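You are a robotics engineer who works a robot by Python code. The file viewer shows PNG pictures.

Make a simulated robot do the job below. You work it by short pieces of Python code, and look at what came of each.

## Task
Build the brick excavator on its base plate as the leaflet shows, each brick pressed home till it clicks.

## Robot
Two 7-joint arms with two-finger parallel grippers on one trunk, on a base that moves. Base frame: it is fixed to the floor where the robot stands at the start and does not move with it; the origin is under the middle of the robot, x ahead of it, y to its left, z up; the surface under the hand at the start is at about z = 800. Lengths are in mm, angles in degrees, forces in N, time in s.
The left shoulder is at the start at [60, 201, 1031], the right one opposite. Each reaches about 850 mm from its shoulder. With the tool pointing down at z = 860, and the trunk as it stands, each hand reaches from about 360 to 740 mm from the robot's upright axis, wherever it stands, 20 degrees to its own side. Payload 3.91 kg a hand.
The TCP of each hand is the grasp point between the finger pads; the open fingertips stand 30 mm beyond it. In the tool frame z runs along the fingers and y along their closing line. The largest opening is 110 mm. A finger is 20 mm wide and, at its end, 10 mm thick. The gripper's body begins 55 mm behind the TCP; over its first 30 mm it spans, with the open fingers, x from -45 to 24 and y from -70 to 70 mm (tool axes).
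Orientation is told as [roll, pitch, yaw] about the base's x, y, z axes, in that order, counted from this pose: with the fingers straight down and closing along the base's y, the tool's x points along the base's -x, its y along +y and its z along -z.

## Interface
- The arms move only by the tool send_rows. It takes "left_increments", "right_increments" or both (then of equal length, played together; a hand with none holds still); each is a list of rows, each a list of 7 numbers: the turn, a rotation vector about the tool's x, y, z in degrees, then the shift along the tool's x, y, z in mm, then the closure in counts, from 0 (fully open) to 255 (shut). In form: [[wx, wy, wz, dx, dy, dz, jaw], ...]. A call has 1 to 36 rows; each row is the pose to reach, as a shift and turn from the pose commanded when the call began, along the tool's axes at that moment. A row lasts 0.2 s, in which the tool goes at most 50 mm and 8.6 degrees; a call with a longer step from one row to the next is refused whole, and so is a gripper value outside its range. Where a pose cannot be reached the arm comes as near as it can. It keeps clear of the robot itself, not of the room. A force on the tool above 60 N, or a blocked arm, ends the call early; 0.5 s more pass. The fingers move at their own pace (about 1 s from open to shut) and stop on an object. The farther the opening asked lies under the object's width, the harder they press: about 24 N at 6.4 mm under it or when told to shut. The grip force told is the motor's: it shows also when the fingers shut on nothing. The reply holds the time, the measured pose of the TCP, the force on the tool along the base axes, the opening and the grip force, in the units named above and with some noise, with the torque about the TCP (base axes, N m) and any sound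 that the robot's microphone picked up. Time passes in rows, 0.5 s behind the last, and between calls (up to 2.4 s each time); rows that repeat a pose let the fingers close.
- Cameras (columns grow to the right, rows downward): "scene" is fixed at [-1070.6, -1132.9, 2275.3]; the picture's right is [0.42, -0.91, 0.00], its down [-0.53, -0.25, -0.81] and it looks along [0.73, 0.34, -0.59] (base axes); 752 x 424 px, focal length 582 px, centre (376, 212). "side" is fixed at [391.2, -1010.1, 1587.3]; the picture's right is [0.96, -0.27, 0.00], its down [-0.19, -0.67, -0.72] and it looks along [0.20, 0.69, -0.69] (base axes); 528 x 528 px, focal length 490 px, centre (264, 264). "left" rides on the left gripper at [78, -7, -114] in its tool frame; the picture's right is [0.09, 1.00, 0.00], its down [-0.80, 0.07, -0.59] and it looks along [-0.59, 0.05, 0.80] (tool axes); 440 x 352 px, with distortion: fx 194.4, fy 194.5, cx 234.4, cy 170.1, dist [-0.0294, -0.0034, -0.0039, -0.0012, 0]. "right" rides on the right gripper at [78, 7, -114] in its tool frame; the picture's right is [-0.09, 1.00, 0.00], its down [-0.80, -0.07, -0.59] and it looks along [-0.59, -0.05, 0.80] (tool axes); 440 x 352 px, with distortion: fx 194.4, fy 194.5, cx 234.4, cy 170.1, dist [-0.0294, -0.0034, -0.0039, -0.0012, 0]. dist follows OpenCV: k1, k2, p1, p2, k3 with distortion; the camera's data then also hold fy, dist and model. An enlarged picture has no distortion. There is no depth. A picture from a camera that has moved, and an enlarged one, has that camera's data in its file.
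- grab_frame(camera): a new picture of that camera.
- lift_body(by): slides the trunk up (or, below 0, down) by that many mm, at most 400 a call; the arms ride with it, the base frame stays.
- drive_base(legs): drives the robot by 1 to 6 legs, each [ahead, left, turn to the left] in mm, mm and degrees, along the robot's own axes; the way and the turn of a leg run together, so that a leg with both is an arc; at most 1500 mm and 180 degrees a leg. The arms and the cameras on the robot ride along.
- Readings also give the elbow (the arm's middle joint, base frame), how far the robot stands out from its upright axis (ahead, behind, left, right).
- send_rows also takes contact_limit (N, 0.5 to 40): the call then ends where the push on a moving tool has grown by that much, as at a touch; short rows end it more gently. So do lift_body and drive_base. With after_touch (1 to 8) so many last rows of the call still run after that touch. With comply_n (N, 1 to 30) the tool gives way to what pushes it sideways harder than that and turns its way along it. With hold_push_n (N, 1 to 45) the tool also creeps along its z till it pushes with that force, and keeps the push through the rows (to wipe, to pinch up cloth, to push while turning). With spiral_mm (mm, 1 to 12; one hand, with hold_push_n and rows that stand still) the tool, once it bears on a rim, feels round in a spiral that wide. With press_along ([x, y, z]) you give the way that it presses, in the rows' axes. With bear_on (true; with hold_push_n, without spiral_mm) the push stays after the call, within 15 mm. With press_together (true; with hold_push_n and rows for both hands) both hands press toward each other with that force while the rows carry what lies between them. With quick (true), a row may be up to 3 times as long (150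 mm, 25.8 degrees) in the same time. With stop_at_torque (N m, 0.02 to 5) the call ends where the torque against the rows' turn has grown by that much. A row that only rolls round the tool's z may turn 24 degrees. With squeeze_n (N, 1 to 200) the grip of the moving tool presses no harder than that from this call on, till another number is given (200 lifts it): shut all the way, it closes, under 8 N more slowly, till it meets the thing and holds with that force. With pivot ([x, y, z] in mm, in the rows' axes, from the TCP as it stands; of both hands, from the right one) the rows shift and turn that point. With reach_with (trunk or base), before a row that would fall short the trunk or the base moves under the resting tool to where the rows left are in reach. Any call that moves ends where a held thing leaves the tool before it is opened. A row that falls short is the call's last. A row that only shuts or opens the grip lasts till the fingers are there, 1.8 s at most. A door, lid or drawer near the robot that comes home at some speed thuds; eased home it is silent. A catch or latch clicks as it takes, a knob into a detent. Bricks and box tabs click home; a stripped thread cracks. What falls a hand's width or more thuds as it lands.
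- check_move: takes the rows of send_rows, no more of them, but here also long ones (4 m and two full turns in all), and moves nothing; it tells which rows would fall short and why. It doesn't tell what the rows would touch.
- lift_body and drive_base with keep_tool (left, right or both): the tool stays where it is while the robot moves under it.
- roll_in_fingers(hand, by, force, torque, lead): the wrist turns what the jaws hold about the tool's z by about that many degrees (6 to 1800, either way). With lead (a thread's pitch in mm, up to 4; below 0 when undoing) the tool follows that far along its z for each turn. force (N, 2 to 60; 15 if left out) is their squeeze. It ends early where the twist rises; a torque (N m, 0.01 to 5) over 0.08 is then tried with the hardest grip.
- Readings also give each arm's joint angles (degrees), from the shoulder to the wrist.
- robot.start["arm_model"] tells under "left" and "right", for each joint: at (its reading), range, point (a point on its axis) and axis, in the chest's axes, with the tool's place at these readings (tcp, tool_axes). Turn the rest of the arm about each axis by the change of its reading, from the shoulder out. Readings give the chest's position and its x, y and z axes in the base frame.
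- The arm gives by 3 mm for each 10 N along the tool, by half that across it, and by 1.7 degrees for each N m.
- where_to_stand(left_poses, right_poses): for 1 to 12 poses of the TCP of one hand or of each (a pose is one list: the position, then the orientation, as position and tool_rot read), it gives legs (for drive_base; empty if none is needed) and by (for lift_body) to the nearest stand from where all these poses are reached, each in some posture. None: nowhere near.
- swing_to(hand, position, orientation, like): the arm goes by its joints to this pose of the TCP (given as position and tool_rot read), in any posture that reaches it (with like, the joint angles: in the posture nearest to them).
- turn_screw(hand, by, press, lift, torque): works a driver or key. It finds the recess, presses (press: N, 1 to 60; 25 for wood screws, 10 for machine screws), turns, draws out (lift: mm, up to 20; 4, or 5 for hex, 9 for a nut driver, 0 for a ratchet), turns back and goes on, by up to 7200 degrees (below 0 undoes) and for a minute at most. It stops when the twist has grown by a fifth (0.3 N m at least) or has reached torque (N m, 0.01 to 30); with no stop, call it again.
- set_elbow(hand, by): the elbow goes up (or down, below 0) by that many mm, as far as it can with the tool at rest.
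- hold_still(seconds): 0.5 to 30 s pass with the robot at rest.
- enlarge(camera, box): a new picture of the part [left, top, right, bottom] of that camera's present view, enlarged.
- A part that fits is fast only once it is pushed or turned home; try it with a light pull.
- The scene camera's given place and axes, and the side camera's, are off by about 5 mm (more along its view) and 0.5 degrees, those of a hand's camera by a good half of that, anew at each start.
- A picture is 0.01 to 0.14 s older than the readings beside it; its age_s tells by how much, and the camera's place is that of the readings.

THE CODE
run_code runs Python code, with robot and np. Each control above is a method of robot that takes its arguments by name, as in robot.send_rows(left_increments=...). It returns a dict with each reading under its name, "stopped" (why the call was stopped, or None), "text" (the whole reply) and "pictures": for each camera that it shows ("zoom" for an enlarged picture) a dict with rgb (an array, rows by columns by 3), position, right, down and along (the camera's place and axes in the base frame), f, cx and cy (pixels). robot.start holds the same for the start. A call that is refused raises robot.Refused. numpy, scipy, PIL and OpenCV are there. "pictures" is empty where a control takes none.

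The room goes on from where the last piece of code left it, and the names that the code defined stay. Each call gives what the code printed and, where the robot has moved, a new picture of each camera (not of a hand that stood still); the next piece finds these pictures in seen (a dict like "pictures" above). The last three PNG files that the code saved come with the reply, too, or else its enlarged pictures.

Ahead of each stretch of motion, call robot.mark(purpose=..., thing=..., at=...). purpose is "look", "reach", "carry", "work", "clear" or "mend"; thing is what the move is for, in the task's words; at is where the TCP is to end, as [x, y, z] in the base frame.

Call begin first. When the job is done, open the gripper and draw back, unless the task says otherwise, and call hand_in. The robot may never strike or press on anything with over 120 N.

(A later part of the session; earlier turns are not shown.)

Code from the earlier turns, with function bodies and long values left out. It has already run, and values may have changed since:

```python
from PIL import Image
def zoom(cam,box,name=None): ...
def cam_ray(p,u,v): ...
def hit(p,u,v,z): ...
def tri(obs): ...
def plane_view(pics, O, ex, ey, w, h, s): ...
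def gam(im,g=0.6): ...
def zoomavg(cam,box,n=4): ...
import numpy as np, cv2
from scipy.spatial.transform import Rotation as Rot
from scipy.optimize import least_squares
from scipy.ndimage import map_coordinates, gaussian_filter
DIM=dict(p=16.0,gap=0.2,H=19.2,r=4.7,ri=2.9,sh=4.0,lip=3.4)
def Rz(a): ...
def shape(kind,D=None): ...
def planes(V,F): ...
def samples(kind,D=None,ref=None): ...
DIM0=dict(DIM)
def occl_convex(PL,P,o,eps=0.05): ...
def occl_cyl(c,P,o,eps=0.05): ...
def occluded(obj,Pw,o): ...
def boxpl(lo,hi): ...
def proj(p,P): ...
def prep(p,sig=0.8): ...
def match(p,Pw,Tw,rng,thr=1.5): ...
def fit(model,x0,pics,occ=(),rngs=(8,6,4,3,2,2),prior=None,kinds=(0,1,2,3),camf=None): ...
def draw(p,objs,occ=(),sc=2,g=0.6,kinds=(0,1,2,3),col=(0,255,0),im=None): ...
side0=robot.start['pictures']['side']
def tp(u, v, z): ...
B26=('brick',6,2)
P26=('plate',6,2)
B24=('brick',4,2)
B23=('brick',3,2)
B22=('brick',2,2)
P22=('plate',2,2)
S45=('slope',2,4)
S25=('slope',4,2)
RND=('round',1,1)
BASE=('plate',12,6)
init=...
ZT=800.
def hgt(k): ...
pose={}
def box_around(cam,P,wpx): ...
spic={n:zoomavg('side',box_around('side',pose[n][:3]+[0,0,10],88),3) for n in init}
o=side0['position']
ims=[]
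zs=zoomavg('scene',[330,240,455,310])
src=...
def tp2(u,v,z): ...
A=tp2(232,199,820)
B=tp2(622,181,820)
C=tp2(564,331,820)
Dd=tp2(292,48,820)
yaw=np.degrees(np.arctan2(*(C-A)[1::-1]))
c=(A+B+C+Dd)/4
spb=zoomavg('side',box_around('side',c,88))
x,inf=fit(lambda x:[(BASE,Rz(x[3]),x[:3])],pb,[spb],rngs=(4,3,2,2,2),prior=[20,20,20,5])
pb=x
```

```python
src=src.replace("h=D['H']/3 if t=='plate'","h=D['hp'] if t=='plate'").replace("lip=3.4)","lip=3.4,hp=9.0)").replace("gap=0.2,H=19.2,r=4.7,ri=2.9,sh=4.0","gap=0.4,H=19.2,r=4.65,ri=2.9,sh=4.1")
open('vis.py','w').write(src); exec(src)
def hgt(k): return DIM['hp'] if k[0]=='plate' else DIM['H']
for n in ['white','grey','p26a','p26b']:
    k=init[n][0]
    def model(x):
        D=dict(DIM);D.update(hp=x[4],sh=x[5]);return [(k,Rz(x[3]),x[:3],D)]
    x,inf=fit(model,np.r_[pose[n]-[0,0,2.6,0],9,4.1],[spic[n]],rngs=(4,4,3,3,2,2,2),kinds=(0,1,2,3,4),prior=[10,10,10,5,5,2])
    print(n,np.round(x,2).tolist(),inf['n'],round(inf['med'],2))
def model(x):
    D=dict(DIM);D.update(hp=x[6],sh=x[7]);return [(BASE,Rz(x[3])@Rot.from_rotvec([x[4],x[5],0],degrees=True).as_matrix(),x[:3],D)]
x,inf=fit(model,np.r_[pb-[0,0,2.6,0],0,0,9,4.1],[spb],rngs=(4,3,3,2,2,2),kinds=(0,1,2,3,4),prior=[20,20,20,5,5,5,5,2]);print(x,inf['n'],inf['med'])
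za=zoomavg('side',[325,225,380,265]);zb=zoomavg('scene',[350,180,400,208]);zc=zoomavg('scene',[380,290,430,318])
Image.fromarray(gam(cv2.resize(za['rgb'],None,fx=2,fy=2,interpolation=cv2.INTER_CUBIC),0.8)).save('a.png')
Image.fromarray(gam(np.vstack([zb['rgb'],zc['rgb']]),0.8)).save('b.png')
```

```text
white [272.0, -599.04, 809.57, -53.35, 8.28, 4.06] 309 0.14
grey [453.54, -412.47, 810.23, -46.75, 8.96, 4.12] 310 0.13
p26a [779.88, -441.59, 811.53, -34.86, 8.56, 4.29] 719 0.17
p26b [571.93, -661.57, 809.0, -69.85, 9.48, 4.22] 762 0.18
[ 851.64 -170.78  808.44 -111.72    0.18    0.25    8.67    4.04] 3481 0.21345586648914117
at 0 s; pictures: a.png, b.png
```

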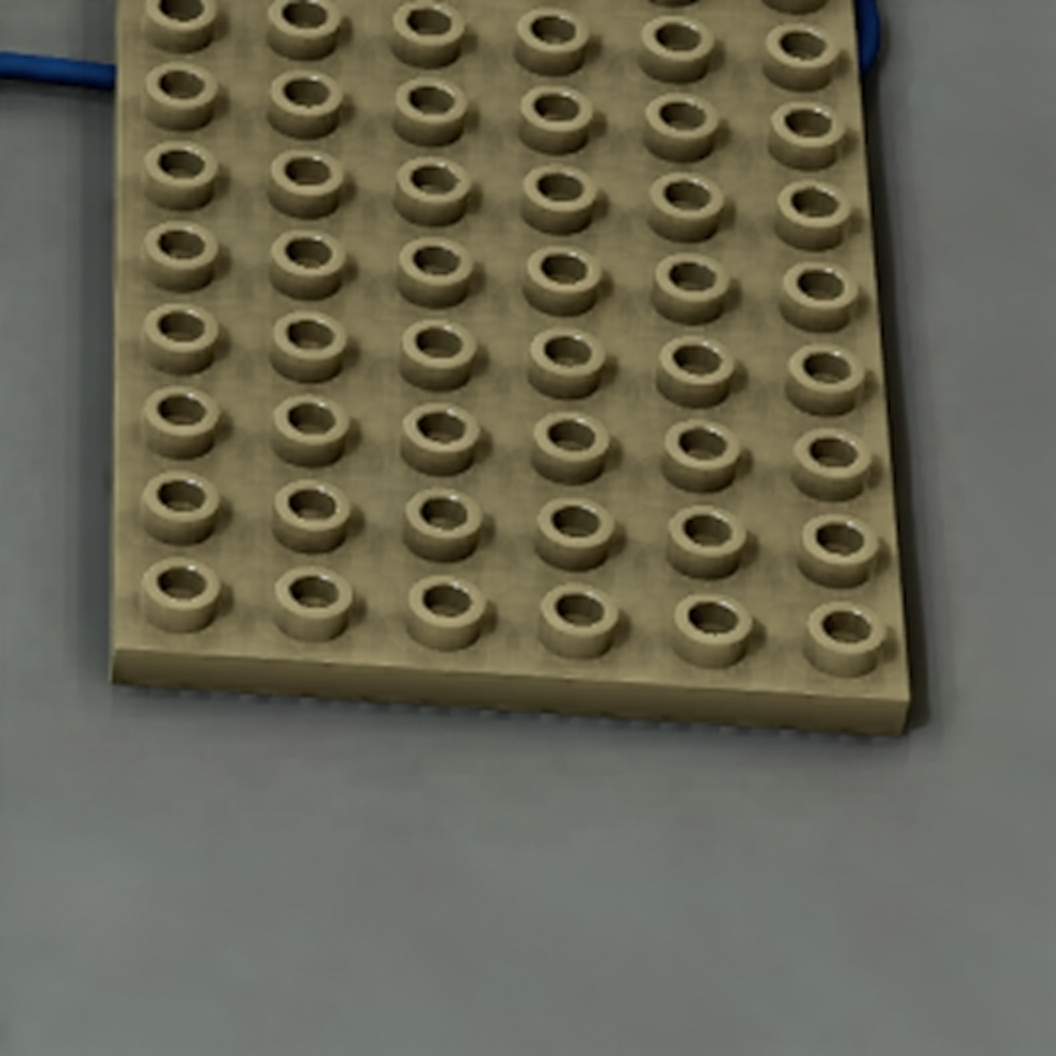

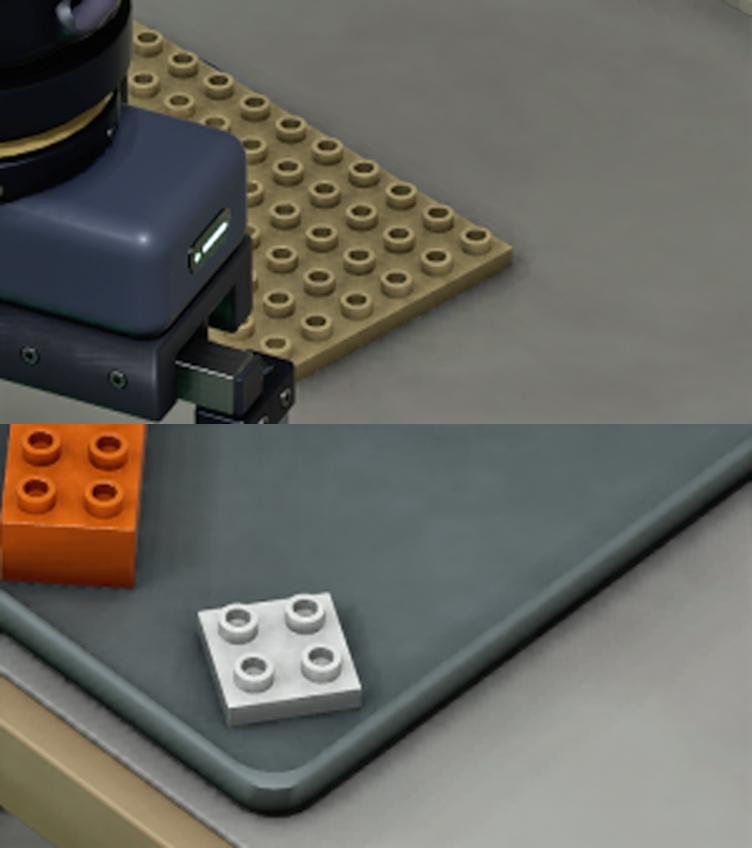

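```python
src=src.replace("hp=9.0","hp=6.4"); open('vis.py','w').write(src); exec(src)
KIND={n:init[n][0] for n in init}
for n in pose:
    k=KIND[n]
    x,inf=fit(lambda x:[(k,Rz(x[3]),x[:3])],pose[n],[spic[n]],rngs=(5,4,3,3,2,2,2),kinds=(0,1,2),prior=[10,10,3,5])
    pose[n]=x;print(n,x,inf['n'],round(inf['med'],2))
x,inf=fit(lambda x:[(BASE,Rz(x[3]),x[:3])],pb,[spb],rngs=(4,3,2,2,2),kinds=(0,1,2),prior=[20,20,20,5]);print(x,inf['n'],inf['med']);pb=x
zt=zoom('side',[90,260,450,510])
# table edge
E1=hit(side0,185,200,810);E2=hit(side0,72,520,810);print(E1,E2)
for ps in ([[850,-170,845,0,0,-22]],[[880,-110,845,0,0,-22],[880,-110,845,0,0,68],[820,-250,960,0,0,-22],[272,-599,840,0,0,-53],[740,-620,840,0,0,-74],[379,-324,840,0,0,-20],[646,-716,840,0,0,-84]]):
    print(robot.where_to_stand(right_poses=ps)['text'])
```

```text
k26a [ 379.66 -335.81  813.72 -110.34] 573 0.36
k26b [ 541.22 -389.95  811.52  -20.82] 564 0.27
p26a [ 779.79 -441.7   813.97  -34.87] 547 0.24
p26b [ 571.94 -661.48  812.    -69.85] 567 0.17
o24a [ 638.01 -432.1   813.81   -9.63] 408 0.15
o24b [ 668.98 -617.34  815.6  -120.16] 420 0.14
o23a [ 508.14 -531.6   813.92  -95.54] 333 0.13
o23b [ 642.05 -721.43  812.86  -84.86] 336 0.15
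o22a [ 629.82 -362.09  815.39  -84.68] 245 0.18
o22b [ 468.09 -322.72  814.34 -100.79] 245 0.14
o22c [ 734.42 -626.81  813.81  -74.99] 249 0.17
o22d [ 489.06 -641.81  812.54  -89.11] 252 0.14
blue [ 400.16 -573.56  811.46  -58.88] 252 0.11
k22 [ 452.76 -519.83  811.47 -118.72] 243 0.31
red [ 393.78 -420.81  811.48 -106.36] 252 0.22
white [ 272.04 -599.19  811.7   -53.38] 228 0.11
grey [ 453.53 -412.5   812.82  -46.73] 227 0.11
o26 [ 320.72 -526.78  811.97   20.47] 579 0.12
s45 [ 624.91 -578.84  811.42  -23.93] 308 0.23
s25 [ 726.32 -531.18  808.8    20.86] 281 0.29
yel [ 654.66 -533.28  812.42   -0.  ] 51 0.16
[ 849.87 -173.87  813.45 -111.7 ] 2660 0.29203866701739534
[477.37  57.76 810.  ] [ 188.23 -682.75  810.  ]
legs: [[150.0, 75.0, 0.0], [0.0, 0.0, 60.0]]
by: 0.0
legs: None
by: None
at 0 s; pictures: scene, side, 163_zoom.png
```

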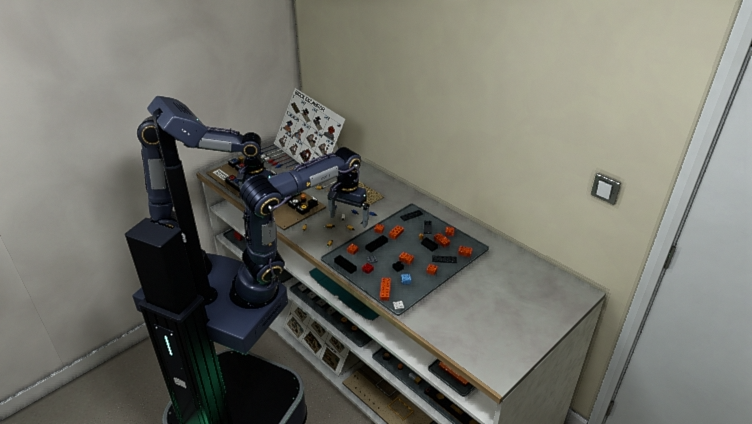

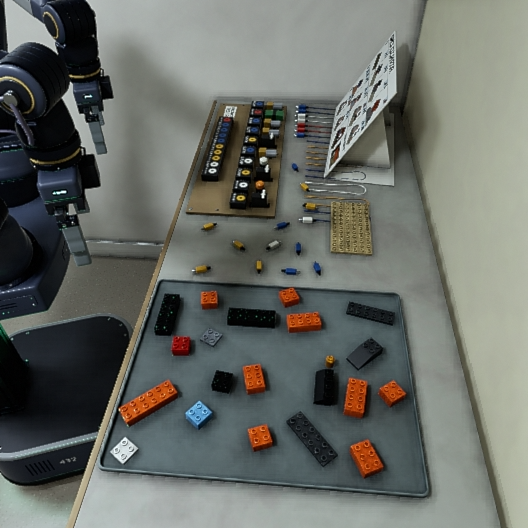

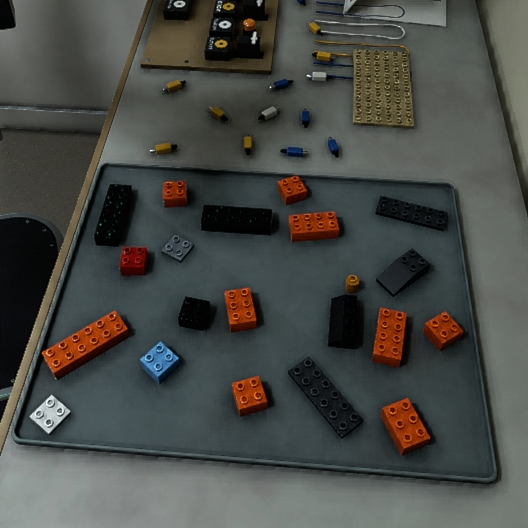

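```python
za=zoomavg('scene',[110,220,330,424],2);zb=zoomavg('side',[0,130,150,380],2);zc=zoomavg('side',[0,300,190,490],2)
Image.fromarray(gam(cv2.resize(za['rgb'],None,fx=2,fy=2,interpolation=cv2.INTER_CUBIC),0.5)).save('a.png')
Image.fromarray(gam(np.hstack([zb['rgb'],zc['rgb']]),0.5)).save('b.png')
# flatten on one plane
o=side0['position']
for n in pose:
    h=hgt(KIND[n])+2;P=pose[n][:3]+[0,0,h];P2=o+(P-o)*(813+h-o[2])/(P[2]-o[2]);pose[n][:3]=P2-[0,0,h]
hr=[zoomavg('right',[x,y,x+110,y+88],3) for x,y in ((120,55),(200,90),(140,110))]
Image.fromarray(np.vstack([draw(h,[(KIND[n],Rz(pose[n][3]),pose[n][:3]) for n in pose],sc=1.5) for h in hr])).save('c.png')
```

```text
at 0 s; pictures: a.png, b.png, c.png
```

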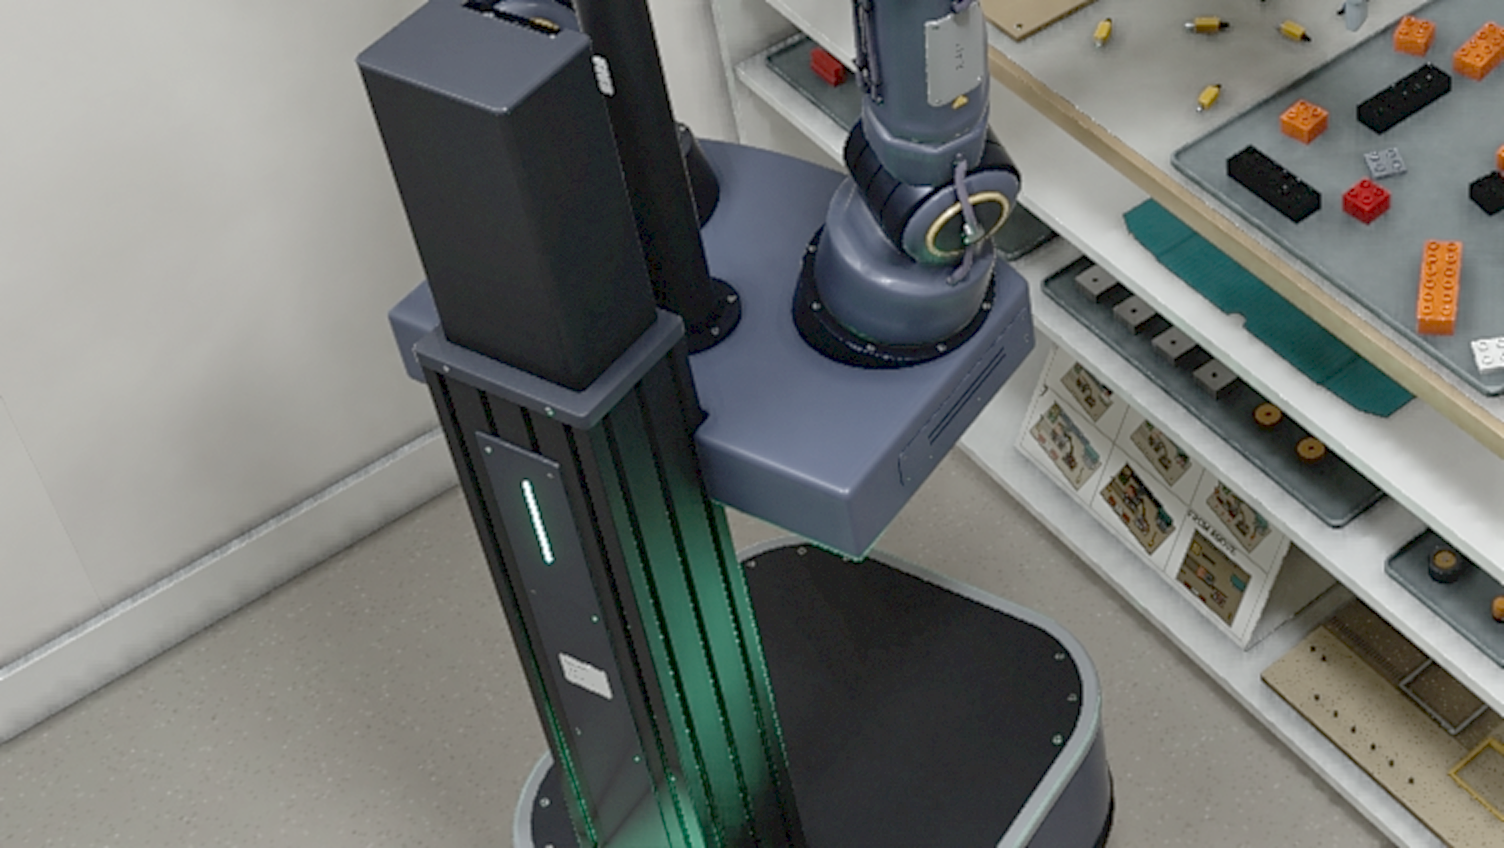

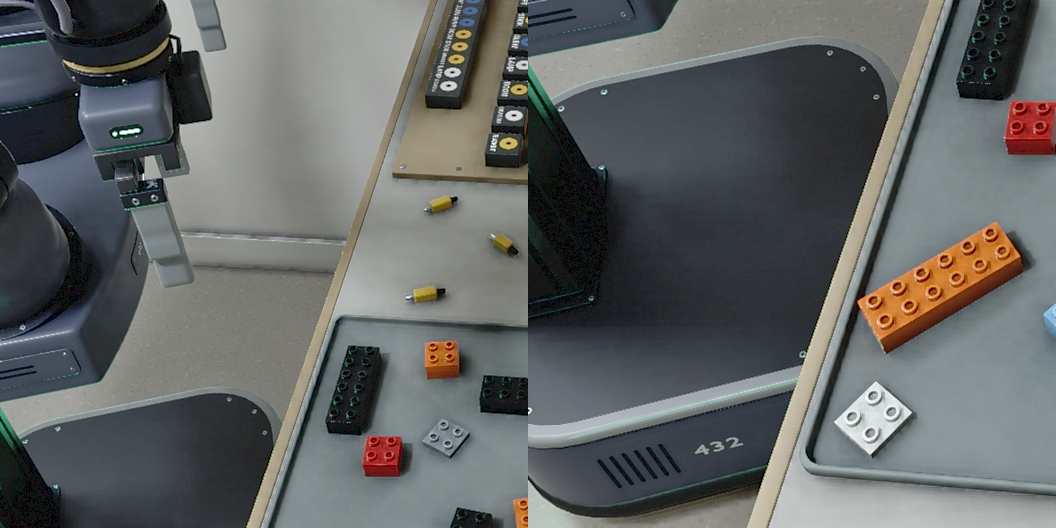

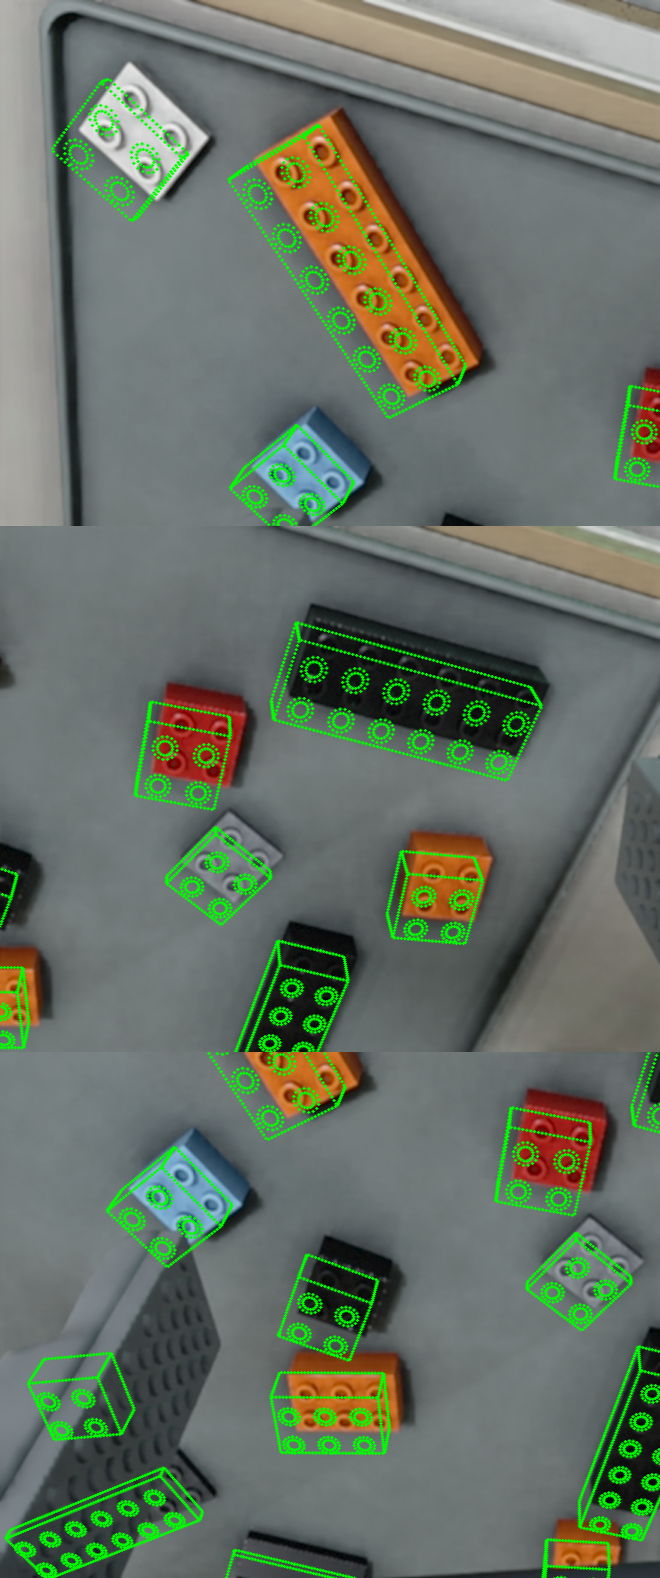

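```python
pose_side={n:pose[n].copy() for n in pose}; pb_side=pb.copy()
C0=np.array([500,-450,813.])
def xf(x,p): return np.r_[Rz(x[3])@(p[:3]-C0)+C0+x[:3],p[3]+x[3]]
def ob(k,p): return (k,Rz(p[3]),np.array(p[:3]))
obs=[(hr[0],'white',(141,133)),(hr[0],'o26',(352,264)),(hr[1],'red',(197,745-526)),(hr[1],'grey',(236,857-526)),(hr[2],'blue',(182,1202-1052)),(hr[2],'o23a',(343,1408-1052))]
def res(x): return np.concatenate([proj(p,xf(x,pose[n])[:3]+[0,0,hgt(KIND[n])+4])-np.array(uv)/1.5 for p,n,uv in obs])
s=least_squares(res,np.zeros(4));print(s.x,res(s.x))
names=['white','o26','red','grey','blue','o23a','k26a','o22b','k22','k26b']
x,inf=fit(lambda x:[ob(KIND[n],xf(x,pose[n])) for n in names],s.x,hr,rngs=(3,2,2),kinds=(0,1,2),prior=[20,20,20,5]);print(x,inf['n'],inf['med']);xr=x
hl=[zoomavg('left',[x,y,x+110,y+88],3) for x,y in ((10,70),(0,130))]
x,inf=fit(lambda x:[ob(KIND[n],xf(x,pose[n])) for n in names],xr,hl,rngs=(10,8,6,4,3,2,2),kinds=(0,1,2),prior=[10,10,10,2]);print(x,inf['n'],inf['med']);xl=x
Image.fromarray(np.vstack([np.hstack([draw(h,[ob(KIND[n],xf(xx,pose[n])) for n in pose],sc=1.5) for h in hh]) for hh,xx in ((hr[:2],xr),(hl,xl))])).save('c.png')
print('platform', [hit(za,u/2,v/2,z) for u,v,z in ((850,492,860),(1029,285,860),(390,315,860))])
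print(tri([(za,1031/2,345/2),(zb,100,381)]),tri([(za,1029/2,285/2),(zb,80,340)]))
```

```text
[ -6.06   7.23 -10.56   0.61] [-5.51  1.2   8.06  1.23 -0.51 -1.36 -2.12  1.22 -1.01 -1.78  1.01 -0.8 ]
[ -3.43   6.3  -12.31   0.02] 4598 0.41554039373585633
[ -5.54   6.3  -14.16   0.23] 3100 0.36750453837571184
platform [array([-109.83, -217.95,  860.  ]), array([ 142.24, -219.8 ,  860.  ]), array([-112.87,  240.33,  860.  ])]
(array([ 134.2 , -222.49,  793.08]), [array([1.4, 2.1]), array([ 0.3, -4.1])]) (array([ 136.14, -227.55,  861.33]), [array([1.9, 3.1]), array([ 0.5, -6.3])])
at 0 s; pictures: c.png
```

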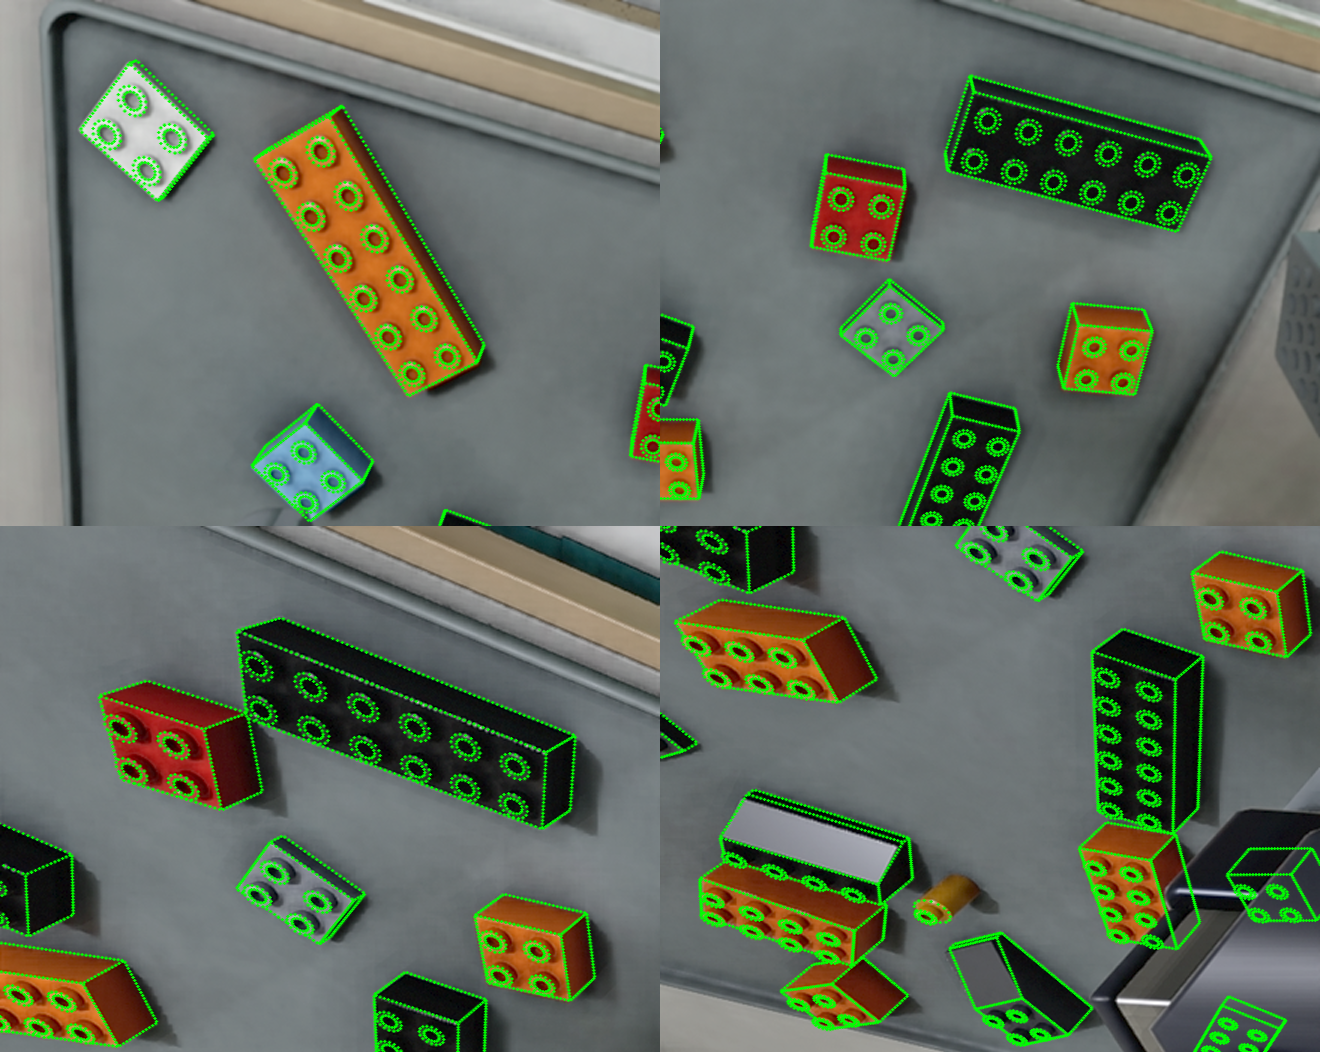

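```python
xm=(xr+xl)/2
for n in pose: pose[n]=xf(xm,pose_side[n])
pb=xf(xm,pb_side); print(pb)
AM=robot.start['arm_model']
def fk(arm,q,full=False):
    m=AM[arm];R=np.eye(3);t=np.zeros(3);pts=[];ax=[]
    for i in range(7):
        a=np.array(m['axis'][i]);p=np.array(m['point'][i]);pts.append(R@p+t);ax.append(R@a)
        th=np.radians(q[i]-m['at'][i]);a=a/np.linalg.norm(a);K=np.array([[0,-a[2],a[1]],[a[2],0,-a[0]],[-a[1],a[0],0]])
        Ri=np.eye(3)+np.sin(th)*K+(1-np.cos(th))*K@K
        t=t+R@(p-Ri@p);R=R@Ri
    P=R@np.array(m['tcp'])+t;Rt=R@np.array(m['tool_axes']).T
    return (P,Rt,np.array(pts),np.array(ax)) if full else (P,Rt)
R0=np.diag([-1.,1,-1])
def toolR(rot): return Rot.from_euler('xyz',rot,degrees=True).as_matrix()@R0
for arm in ('left','right'):
    for j4 in (2,10,20,30,40,152):
        q=list(AM[arm]['at']);q[3]=j4;P,Rt,pts,ax=fk(arm,q,1);print(arm,j4,round(np.linalg.norm(pts[5]-pts[1])),end='; ')
    print()
an=np.radians(pb[3]+90);N_=np.array([np.cos(an),np.sin(an)]);T_=np.array([-N_[1],N_[0]])
def nt(p): return np.array([p[:2]@N_,p[:2]@T_])
print('edge',nt(E1+xm[:3]),nt(E2+xm[:3]),'plate',nt(pb))
for n in pose: print(n,nt(pose[n]).round(0),round(pose[n][3]-np.degrees(an)))
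hz=zoomavg('right',[200,0,440,192],2);Image.fromarray(gam(cv2.resize(hz['rgb'],None,fx=3,fy=3,interpolation=cv2.INTER_CUBIC),0.7)).save('a.png')
hz2=zoomavg('left',[120,0,360,192],2);Image.fromarray(gam(cv2.resize(hz2['rgb'],None,fx=3,fy=3,interpolation=cv2.INTER_CUBIC),0.7)).save('b.png')
```

```text
[ 844.77 -166.8   800.22 -111.57]
left 2 650; left 10 648; left 20 640; left 30 628; left 40 611; left 152 159; 
right 2 650; right 10 647; right 20 640; right 30 628; right 40 611; right 152 159; 
edge [416.21 233.45] [ 419.6 -561.5] plate [846.93 155.49]
k26a [ 470. -168.] -89
k26b [ 640. -161.] 1
p26a [ 881. -118.] -13
p26b [ 769. -401.] -48
o24a [ 746. -162.] 12
o24b [ 843. -322.] -98
o23a [ 662. -303.] -74
o23b [ 856. -430.] -63
o22a [712. -99.] -63
o22b [ 547. -123.] -79
o22c [ 907. -308.] -53
o22d [ 685. -413.] -67
blue [ 577. -383.] -37
k22 [ 606. -314.] -97
red [ 515. -244.] -85
white [ 468. -454.] -32
grey [ 567. -213.] -25
o26 [ 486. -369.] 42
s45 [ 788. -305.] -2
s25 [ 863. -225.] 43
yel [ 798. -251.] 22
at 0 s; pictures: a.png, b.png
```

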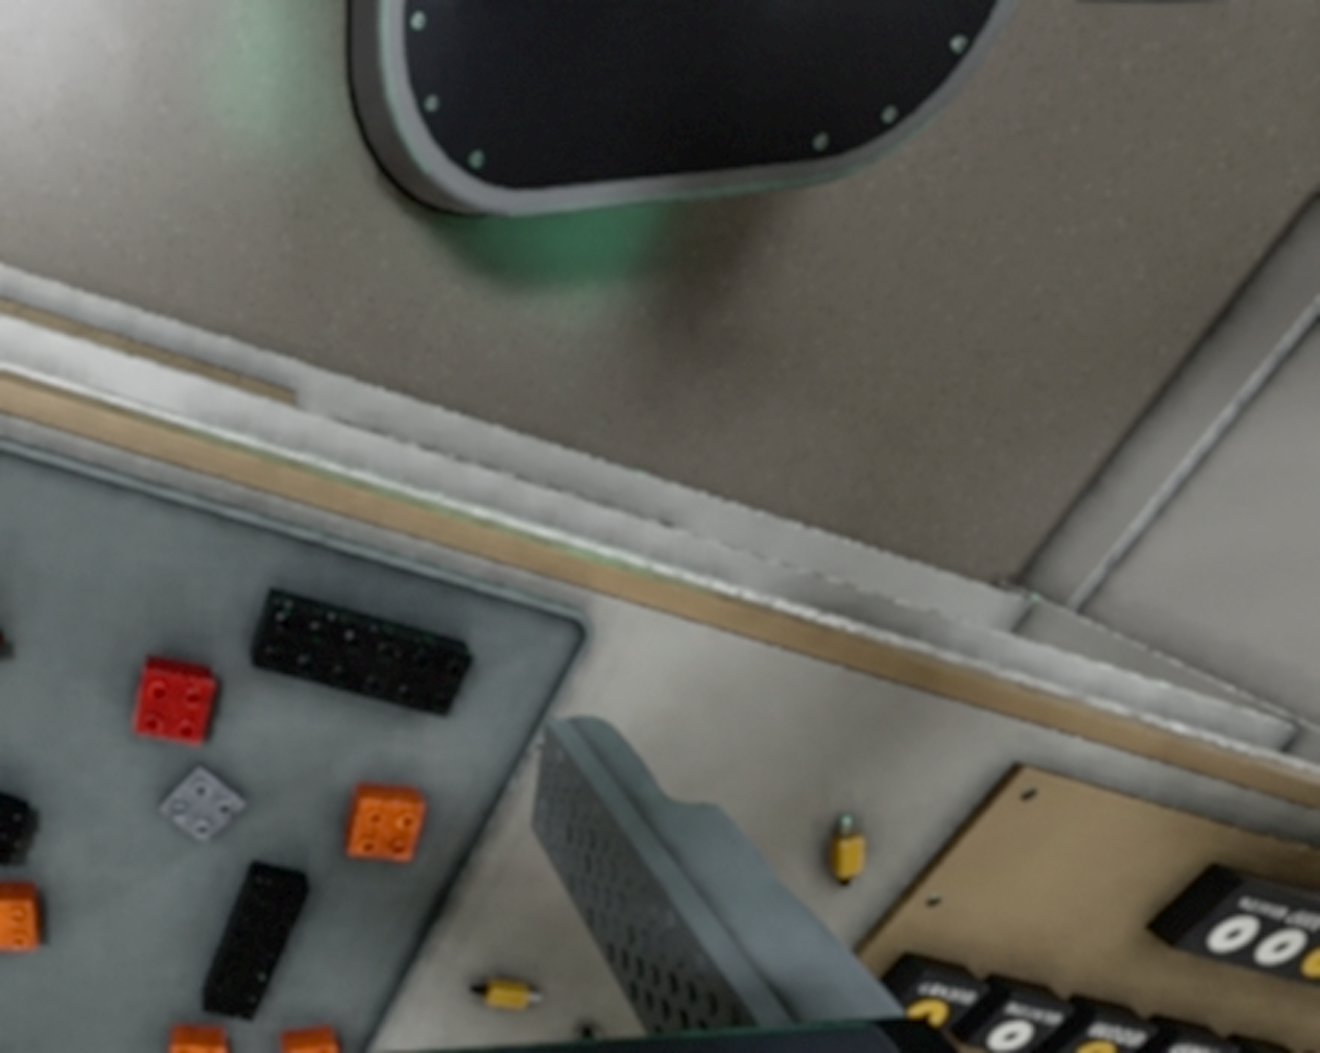

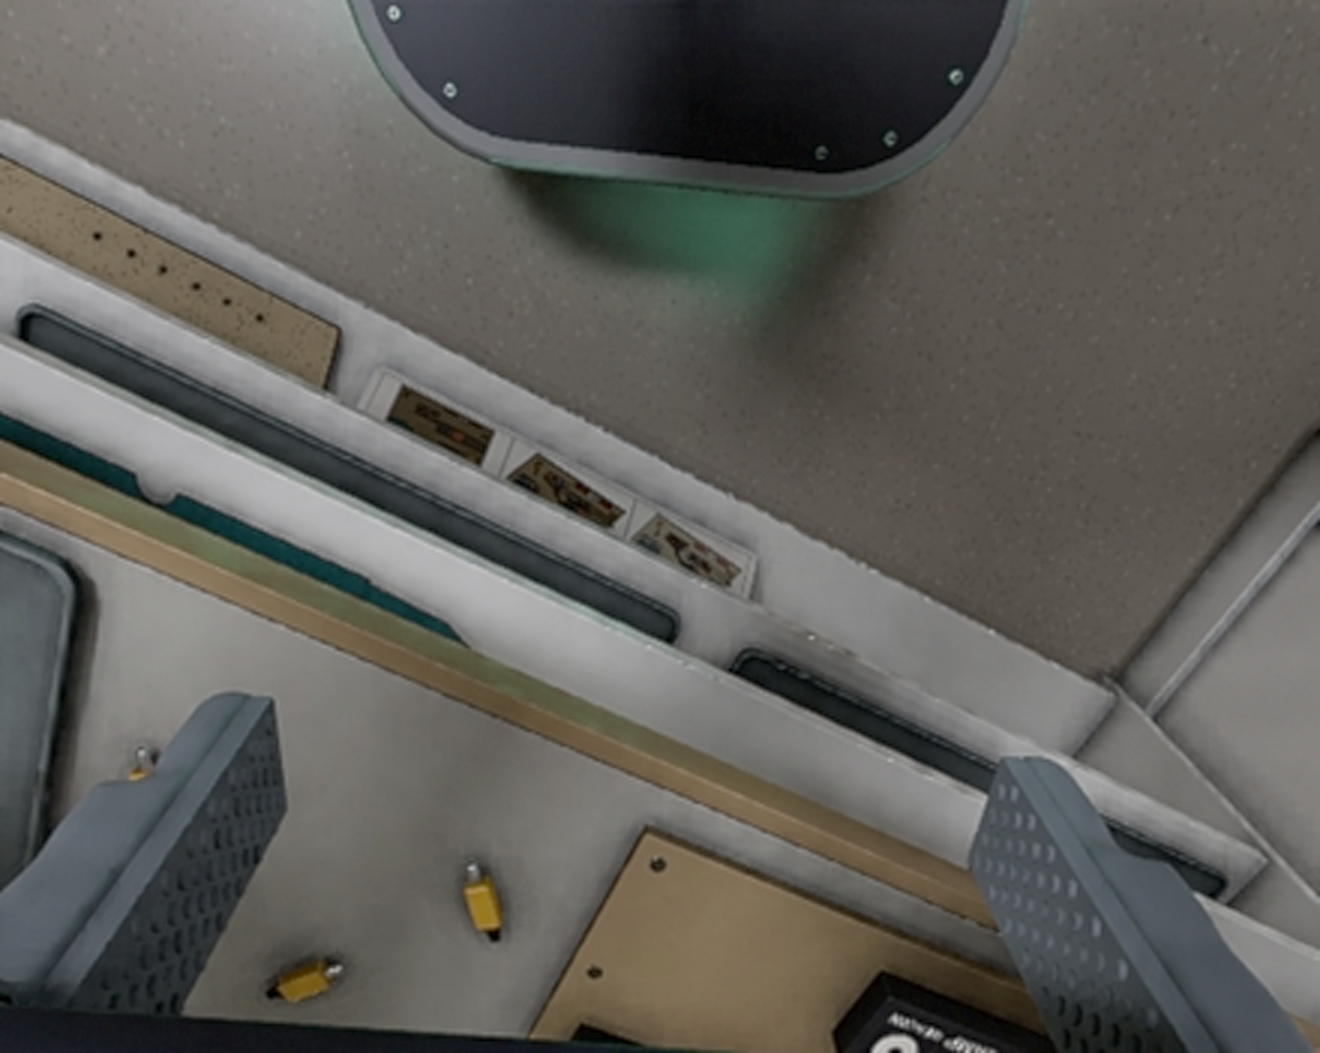

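```python
for a,b in (((476,159),(450,90)),((821,141),(821,152)),((889,114),(890,138)),((958,43),(955,76)),((1030,595),(1113,683)),((1018,765),(648,828))):
    X,e=tri([(hz,a[0]/3,a[1]/3),(hz2,b[0]/3,b[1]/3)]);print(X,nt(X),e)
for uv in ((352,0),(352,80),(375,160),(440,210),(520,215),(700,200),(850,178),(960,90),(1010,0)):
    print(uv,hit(hz,uv[0]/3,uv[1]/3,245),hit(hz,uv[0]/3,uv[1]/3,30))
for uv in ((348,0),(400,100),(490,163),(600,180),(850,196),(960,130),(1025,0)):
    print(uv,hit(hz2,uv[0]/3,uv[1]/3,245))
for z in (20,60,100): print(z,nt(hit(hz,0,262/3,z)),nt(hit(hz2,0,120/3,z)),nt(hit(hz2,1113/3,683/3,z)))
# fingertips in the tool frame
for nm,h,uvs in (('right',hz,((548,717),(533,826))),('left',hz2,((273,697),(287,805),(1000,760),(970,862)))):
    Rt=toolR(robot.start[nm+'_tool_rot']);P=np.array(robot.start[nm+'_position'])
    for uv in uvs:
        o,d=cam_ray(h,uv[0]/3,uv[1]/3);o=Rt.T@(o-P);d=Rt.T@d
        print(nm,o,o+d*(30-o[2])/d[2],o+d*(np.sign(d[1])*55-o[1])/d[1])
```

```text
[ 196.85 -156.16  239.26] [240.48 -72.84] [array([ 0.2, -1.1]), array([-0. ,  1.3])]
[209.32 116.36 239.91] [151.87 185.17] [array([ 0.5, -1.5]), array([-0.4,  1.6])]
[196.87 165.34 238.91] [122.29 226.15] [array([ 0.6, -1.6]), array([-0.5,  1.7])]
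[158.43 202.67 240.93] [ 72.81 246.73] [array([ 0.7, -1.7]), array([-0.6,  1.8])]
[668.96 585.93  49.7 ] [406.67 790.85] [array([ 0.5, -2.1]), array([-0.6,  2. ])]
[467.68   4.2  796.04] [433.38 175.86] [array([-0. , -1.4]), array([-0.1,  1.6])]
(352, 0) [  96.31 -257.61  245.  ] [  73.45 -228.09   30.  ]
(352, 80) [ 141.82 -257.02  245.  ] [ 128.71 -227.38   30.  ]
(375, 160) [ 192.42 -238.07  245.  ] [ 190.15 -204.37   30.  ]
(440, 210) [ 229.76 -184.21  245.  ] [ 235.49 -138.97   30.  ]
(520, 215) [ 239.   -118.61  245.  ] [246.72 -59.32  30.  ]
(700, 200) [242.11  26.3  245.  ] [250.49 116.63  30.  ]
(850, 178) [238.34 143.55 245.  ] [245.91 258.99  30.  ]
(960, 90) [189.99 211.48 245.  ] [187.21 341.47  30.  ]
(1010, 0) [140.24 229.28 245.  ] [126.8  363.09  30.  ]
(348, 0) [ 152.85 -224.36  245.  ]
(400, 100) [ 203.64 -191.01  245.  ]
(490, 163) [ 234.35 -126.32  245.  ]
(600, 180) [237.35 -44.66 245.  ]
(850, 196) [230.6  142.81 245.  ]
(960, 130) [185.08 214.08 245.  ]
(1025, 0) [112.09 238.86 245.  ]
20 [ 437.07 -455.88] [ 441.67 -456.74] [404.31 806.13]
60 [ 433.72 -450.58] [ 434.26 -439.17] [398.17 780.72]
100 [ 430.37 -445.28] [ 426.85 -421.6 ] [392.04 755.31]
right [  77.6     7.8  -113.29] [ 8.14 58.48 30.  ] [12.91 55.   20.16]
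right [  77.6     7.8  -113.29] [-11.4   58.52  30.  ] [-5.23 55.   20.06]
left [  78.4   -6.3 -113.2] [ 11.57 -52.53  30.  ] [  8.01 -55.    37.64]
left [  78.4   -6.3 -113.2] [ -6.65 -52.4   30.  ] [-11.44 -55.    38.06]
left [  78.4   -6.3 -113.2] [10.89 57.5  30.  ] [13.53 55.   24.39]
left [  78.4   -6.3 -113.2] [-7.66 58.19 30.  ] [-3.4  55.   22.91]
at 0 s; pictures: none, as the robot has not moved
```

```python
def ik(arm,P,Rt,q0,pref=None,w=0.3):
    rg=np.array(AM[arm]['range']);mid=rg.mean(1);half=(rg[:,1]-rg[:,0])/2
    def res(q):
        p,R=fk(arm,q);return np.r_[p-P,200*Rot.from_matrix(R@Rt.T).as_rotvec(),w*(((q-mid)/half)**3*3 if pref is None else (q-pref)/90)]
    s=least_squares(res,np.clip(q0,rg[:,0]+.1,rg[:,1]-.1),bounds=(rg[:,0],rg[:,1]),max_nfev=60)
    return s.x,np.linalg.norm(s.fun[:6]),np.min(np.minimum(s.x-rg[:,0],rg[:,1]-s.x))
AN=np.degrees(an)
def fromnt(n,t): return n*N_+t*T_
def torobot(stand,P,yaw,zc=1030.6):
    return Rz(-stand[2])@(np.array(P)-[stand[0],stand[1],zc]),yaw-stand[2]
tg={'trackfar':(879,203,845),'tracknear':(815,203,845),'boom':(863,123,975),'white':(468,-454,832),'o26':(486,-369,838),'o23b':(856,-430,838),'o22c':(907,-308,838),'o22b':(547,-123,838),'grey':(567,-213,832),'p26a':(881,-118,832)}
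for arm,th,n0,t0 in (('right',90,155,-160),('right',80,135,-185),('left',-90,155,-40)):
    st=np.r_[fromnt(n0,t0),AN+th];print(arm,th,st)
    for n,(a,b,z) in tg.items():
        P,y=torobot(st,np.r_[fromnt(a,b),z],AN)
        az=np.degrees(np.arctan2(P[1]-(201 if arm=='left' else -201),P[0]-60))
        q0=np.array([-az,30,0,80,0,70,0.]) if arm=='right' else np.array([az,30,0,80,0,70,0.])
        q,e,m=ik(arm,P,toolR([0,0,y]),q0);print('  ',n,P.round(),round(az),q.round(),round(e,1),round(m),fk(arm,q,1)[2][3].round())
```

```text
right 90 [  85.31 -205.78   68.43]
   trackfar [ 363. -724. -186.] -60 [ 51.  52. -19.  43.   6.  70.  28.] 0.0 41 [ 226. -466.  128.]
   tracknear [ 363. -660. -186.] -57 [ 42.  43. -24.  64.   6.  59.  30.] 0.0 56 [ 229. -430.  182.]
   boom [ 283. -708.  -56.] -66 [ 50.  32. -24.  56.   5.  76.  21.] 0.0 39 [ 174. -426.  225.]
   white [-294. -313. -199.] -162 [ 116.   55.  -69.  111.   78.   73. -129.] 0.0 13 [ -62. -501.   97.]
   o26 [-209. -331. -193.] -154 [ 106.   37.  -63.  126.   70.   55. -124.] 0.0 23 [   4. -476.  189.]
   o23b [-270. -701. -193.] -123 [113.  53. -32.  46.  40.  73. -48.] 0.0 16 [ -47. -504.  106.]
   o22c [-148. -752. -193.] -111 [100.  48. -28.  50.  32.  69. -34.] 0.0 29 [  14. -511.  126.]
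   o22b [  37. -392. -193.] -97 [ 45.   2. -53. 146.  17.  14. -23.] 0.0 6 [  66. -323.  315.]
   grey [ -53. -412. -199.] -118 [ 65.  15. -61. 137.  56.  29. -81.] 0.0 15 [  98. -389.  279.]
   p26a [  42. -726. -199.] -92 [ 78.  37. -23.  72.  19.  54. -13.] 0.0 51 [ 100. -479.  188.]
right 80 [  57.52 -221.68   58.43]
   trackfar [ 511. -665. -186.] -46 [ 43.  71. -12.   8.  -2.  88.  34.] 0.1 6 [ 293. -442.   32.]
   tracknear [ 500. -602. -186.] -42 [ 33.  53. -18.  47.  -0.  67.  38.] 0.0 45 [ 286. -409.  139.]
   boom [ 430. -663.  -56.] -51 [ 39.  43. -19.  40.   1.  83.  28.] 0.0 32 [ 237. -421.  185.]
   white [-207. -375. -199.] -147 [ 103.   33.  -57.  122.   66.   51. -123.] 0.0 26 [  17. -468.  203.]
   o26 [-120. -378. -193.] -136 [  82.   23.  -64.  135.   64.   41. -115.] 0.0 17 [  78. -430.  248.]
   o23b [-116. -753. -193.] -108 [ 94.  47. -33.  54.  35.  67. -43.] 0.0 35 [  42. -511.  132.]
   o22c [  13. -782. -193.] -95 [ 81.  47. -32.  53.  29.  67. -27.] 0.0 48 [  98. -508.  136.]
   o22b [ 133. -395. -193.] -69 [ 32.   4. -36. 143. -18.  16.  29.] 0.0 9 [  80. -328.  313.]
   grey [  47. -430. -199.] -93 [ 45.   8. -51. 139.  26.  18. -38.] 0.0 13 [  92. -346.  304.]
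   p26a [ 196. -723. -199.] -75 [ 59.  40. -28.  68.  16.  56.  -4.] 0.0 59 [ 171. -465.  180.]
left -90 [ 129.44  -94.19 -111.57]
   trackfar [-243.  724. -186.] 120 [111.  52. -32.  44.  38.  74. -44.] 0.0 18 [-35. 509. 107.]
   tracknear [-243.  660. -186.] 123 [110.  43. -30.  65.  37.  64. -53.] 0.0 19 [-20. 491. 157.]
   boom [-163.  708.  -56.] 114 [103.  31. -27.  57.  25.  78. -36.] 0.0 26 [ 18. 462. 212.]
   white [ 414.  313. -199.] 18 [-15.  38. -41. 110.   8.  33.  66.] 0.0 42 [260. 243. 269.]
   o26 [ 329.  331. -193.] 26 [-13.  27. -43. 125.  -0.  25.  65.] 0.0 27 [209. 274. 295.]
   o23b [ 390.  701. -193.] 57 [ 47.  51. -19.  46.   4.  67.  32.] 0.0 44 [238. 456. 133.]
   o22c [ 268.  752. -193.] 69 [ 60.  47. -19.  50.   8.  65.  17.] 0.0 48 [184. 482. 144.]
   o22b [  83.  392. -193.] 83 [ 38.   1. -44. 146.  -8.  13.  15.] 0.0 6 [ 64. 322. 316.]
   grey [ 173.  412. -199.] 62 [ 29.  10. -33. 137. -15.  18.  43.] 0.0 15 [108. 343. 304.]
   p26a [  78.  726. -199.] 88 [ 70.  37. -30.  73.  22.  55. -11.] 0.0 59 [128. 476. 186.]
at 0 s; pictures: none, as the robot has not moved
```

```python
st=np.r_[fromnt(155,-155),AN+90]
Pc=np.array(robot.start['right_position']);Rc=toolR(robot.start['right_tool_rot'])
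def row(Pc,Rc,P,Rt,j): return np.r_[Rot.from_matrix(Rc.T@Rt).as_rotvec(degrees=True),Rc.T@(np.array(P)-Pc),j].tolist()
def rel(a,b,z,yaw):
    P,y=torobot(st,np.r_[fromnt(a,b),z],AN+yaw,0);return P,toolR([0,0,y])
for n,yaws in (('o22b',(11,101,-79)),('grey',(-25,65)),('white',(-32,58,-122)),('o26',(42,-48)),('o23b',(27,-63)),('o22c',(37,-53))):
  for y in yaws:
    a,b,z=tg[n]
    rows=[row(Pc,Rc,*rel(*w),0) for w in ((815,203,900,90),(815,203,845,90),(815,203,920,90),(a,b,z+60,y),(a,b,z,y),(a,b,z+80,y),(863,123,975,90))]
    print(n,y,robot.check_move(right_increments=rows)['text'].replace('\n',' | ')[:400])
def sidefix(P): return xf(xm,np.r_[P,0])[:3]
zz=zoomavg('side',[90,400,178,488]);Image.fromarray(gam(cv2.resize(zz['rgb'],None,fx=2,fy=2,interpolation=cv2.INTER_CUBIC),0.7)).save('a.png')
zz2=zoomavg('side',[50,190,110,280]);Image.fromarray(gam(cv2.resize(zz2['rgb'],None,fx=2,fy=2,interpolation=cv2.INTER_CUBIC),0.7)).save('b.png')
```

```text
o22b 11 every row is in reach
o22b 101 every row is in reach
o22b -79 every row is in reach
grey -25 every row is in reach
grey 65 every row is in reach
white -32 every row is in reach
white 58 every row is in reach
white -122 right hand would fall short: row 4, 5, 6, 7 (row 4: joint 2, 7 at its end (1 is at the shoulder); short by 197.0 mm and 39.0 degrees; another posture of the arm reaches the last pose; with reach_with the robot looks for a place from which the rows are in reach)
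o26 42 every row is in reach
o26 -48 every row is in reach
o23b 27 every row is in reach
o23b -63 every row is in reach
o22c 37 every row is in reach
o22c -53 every row is in reach
at 0 s; pictures: scene, side, a.png, b.png
```

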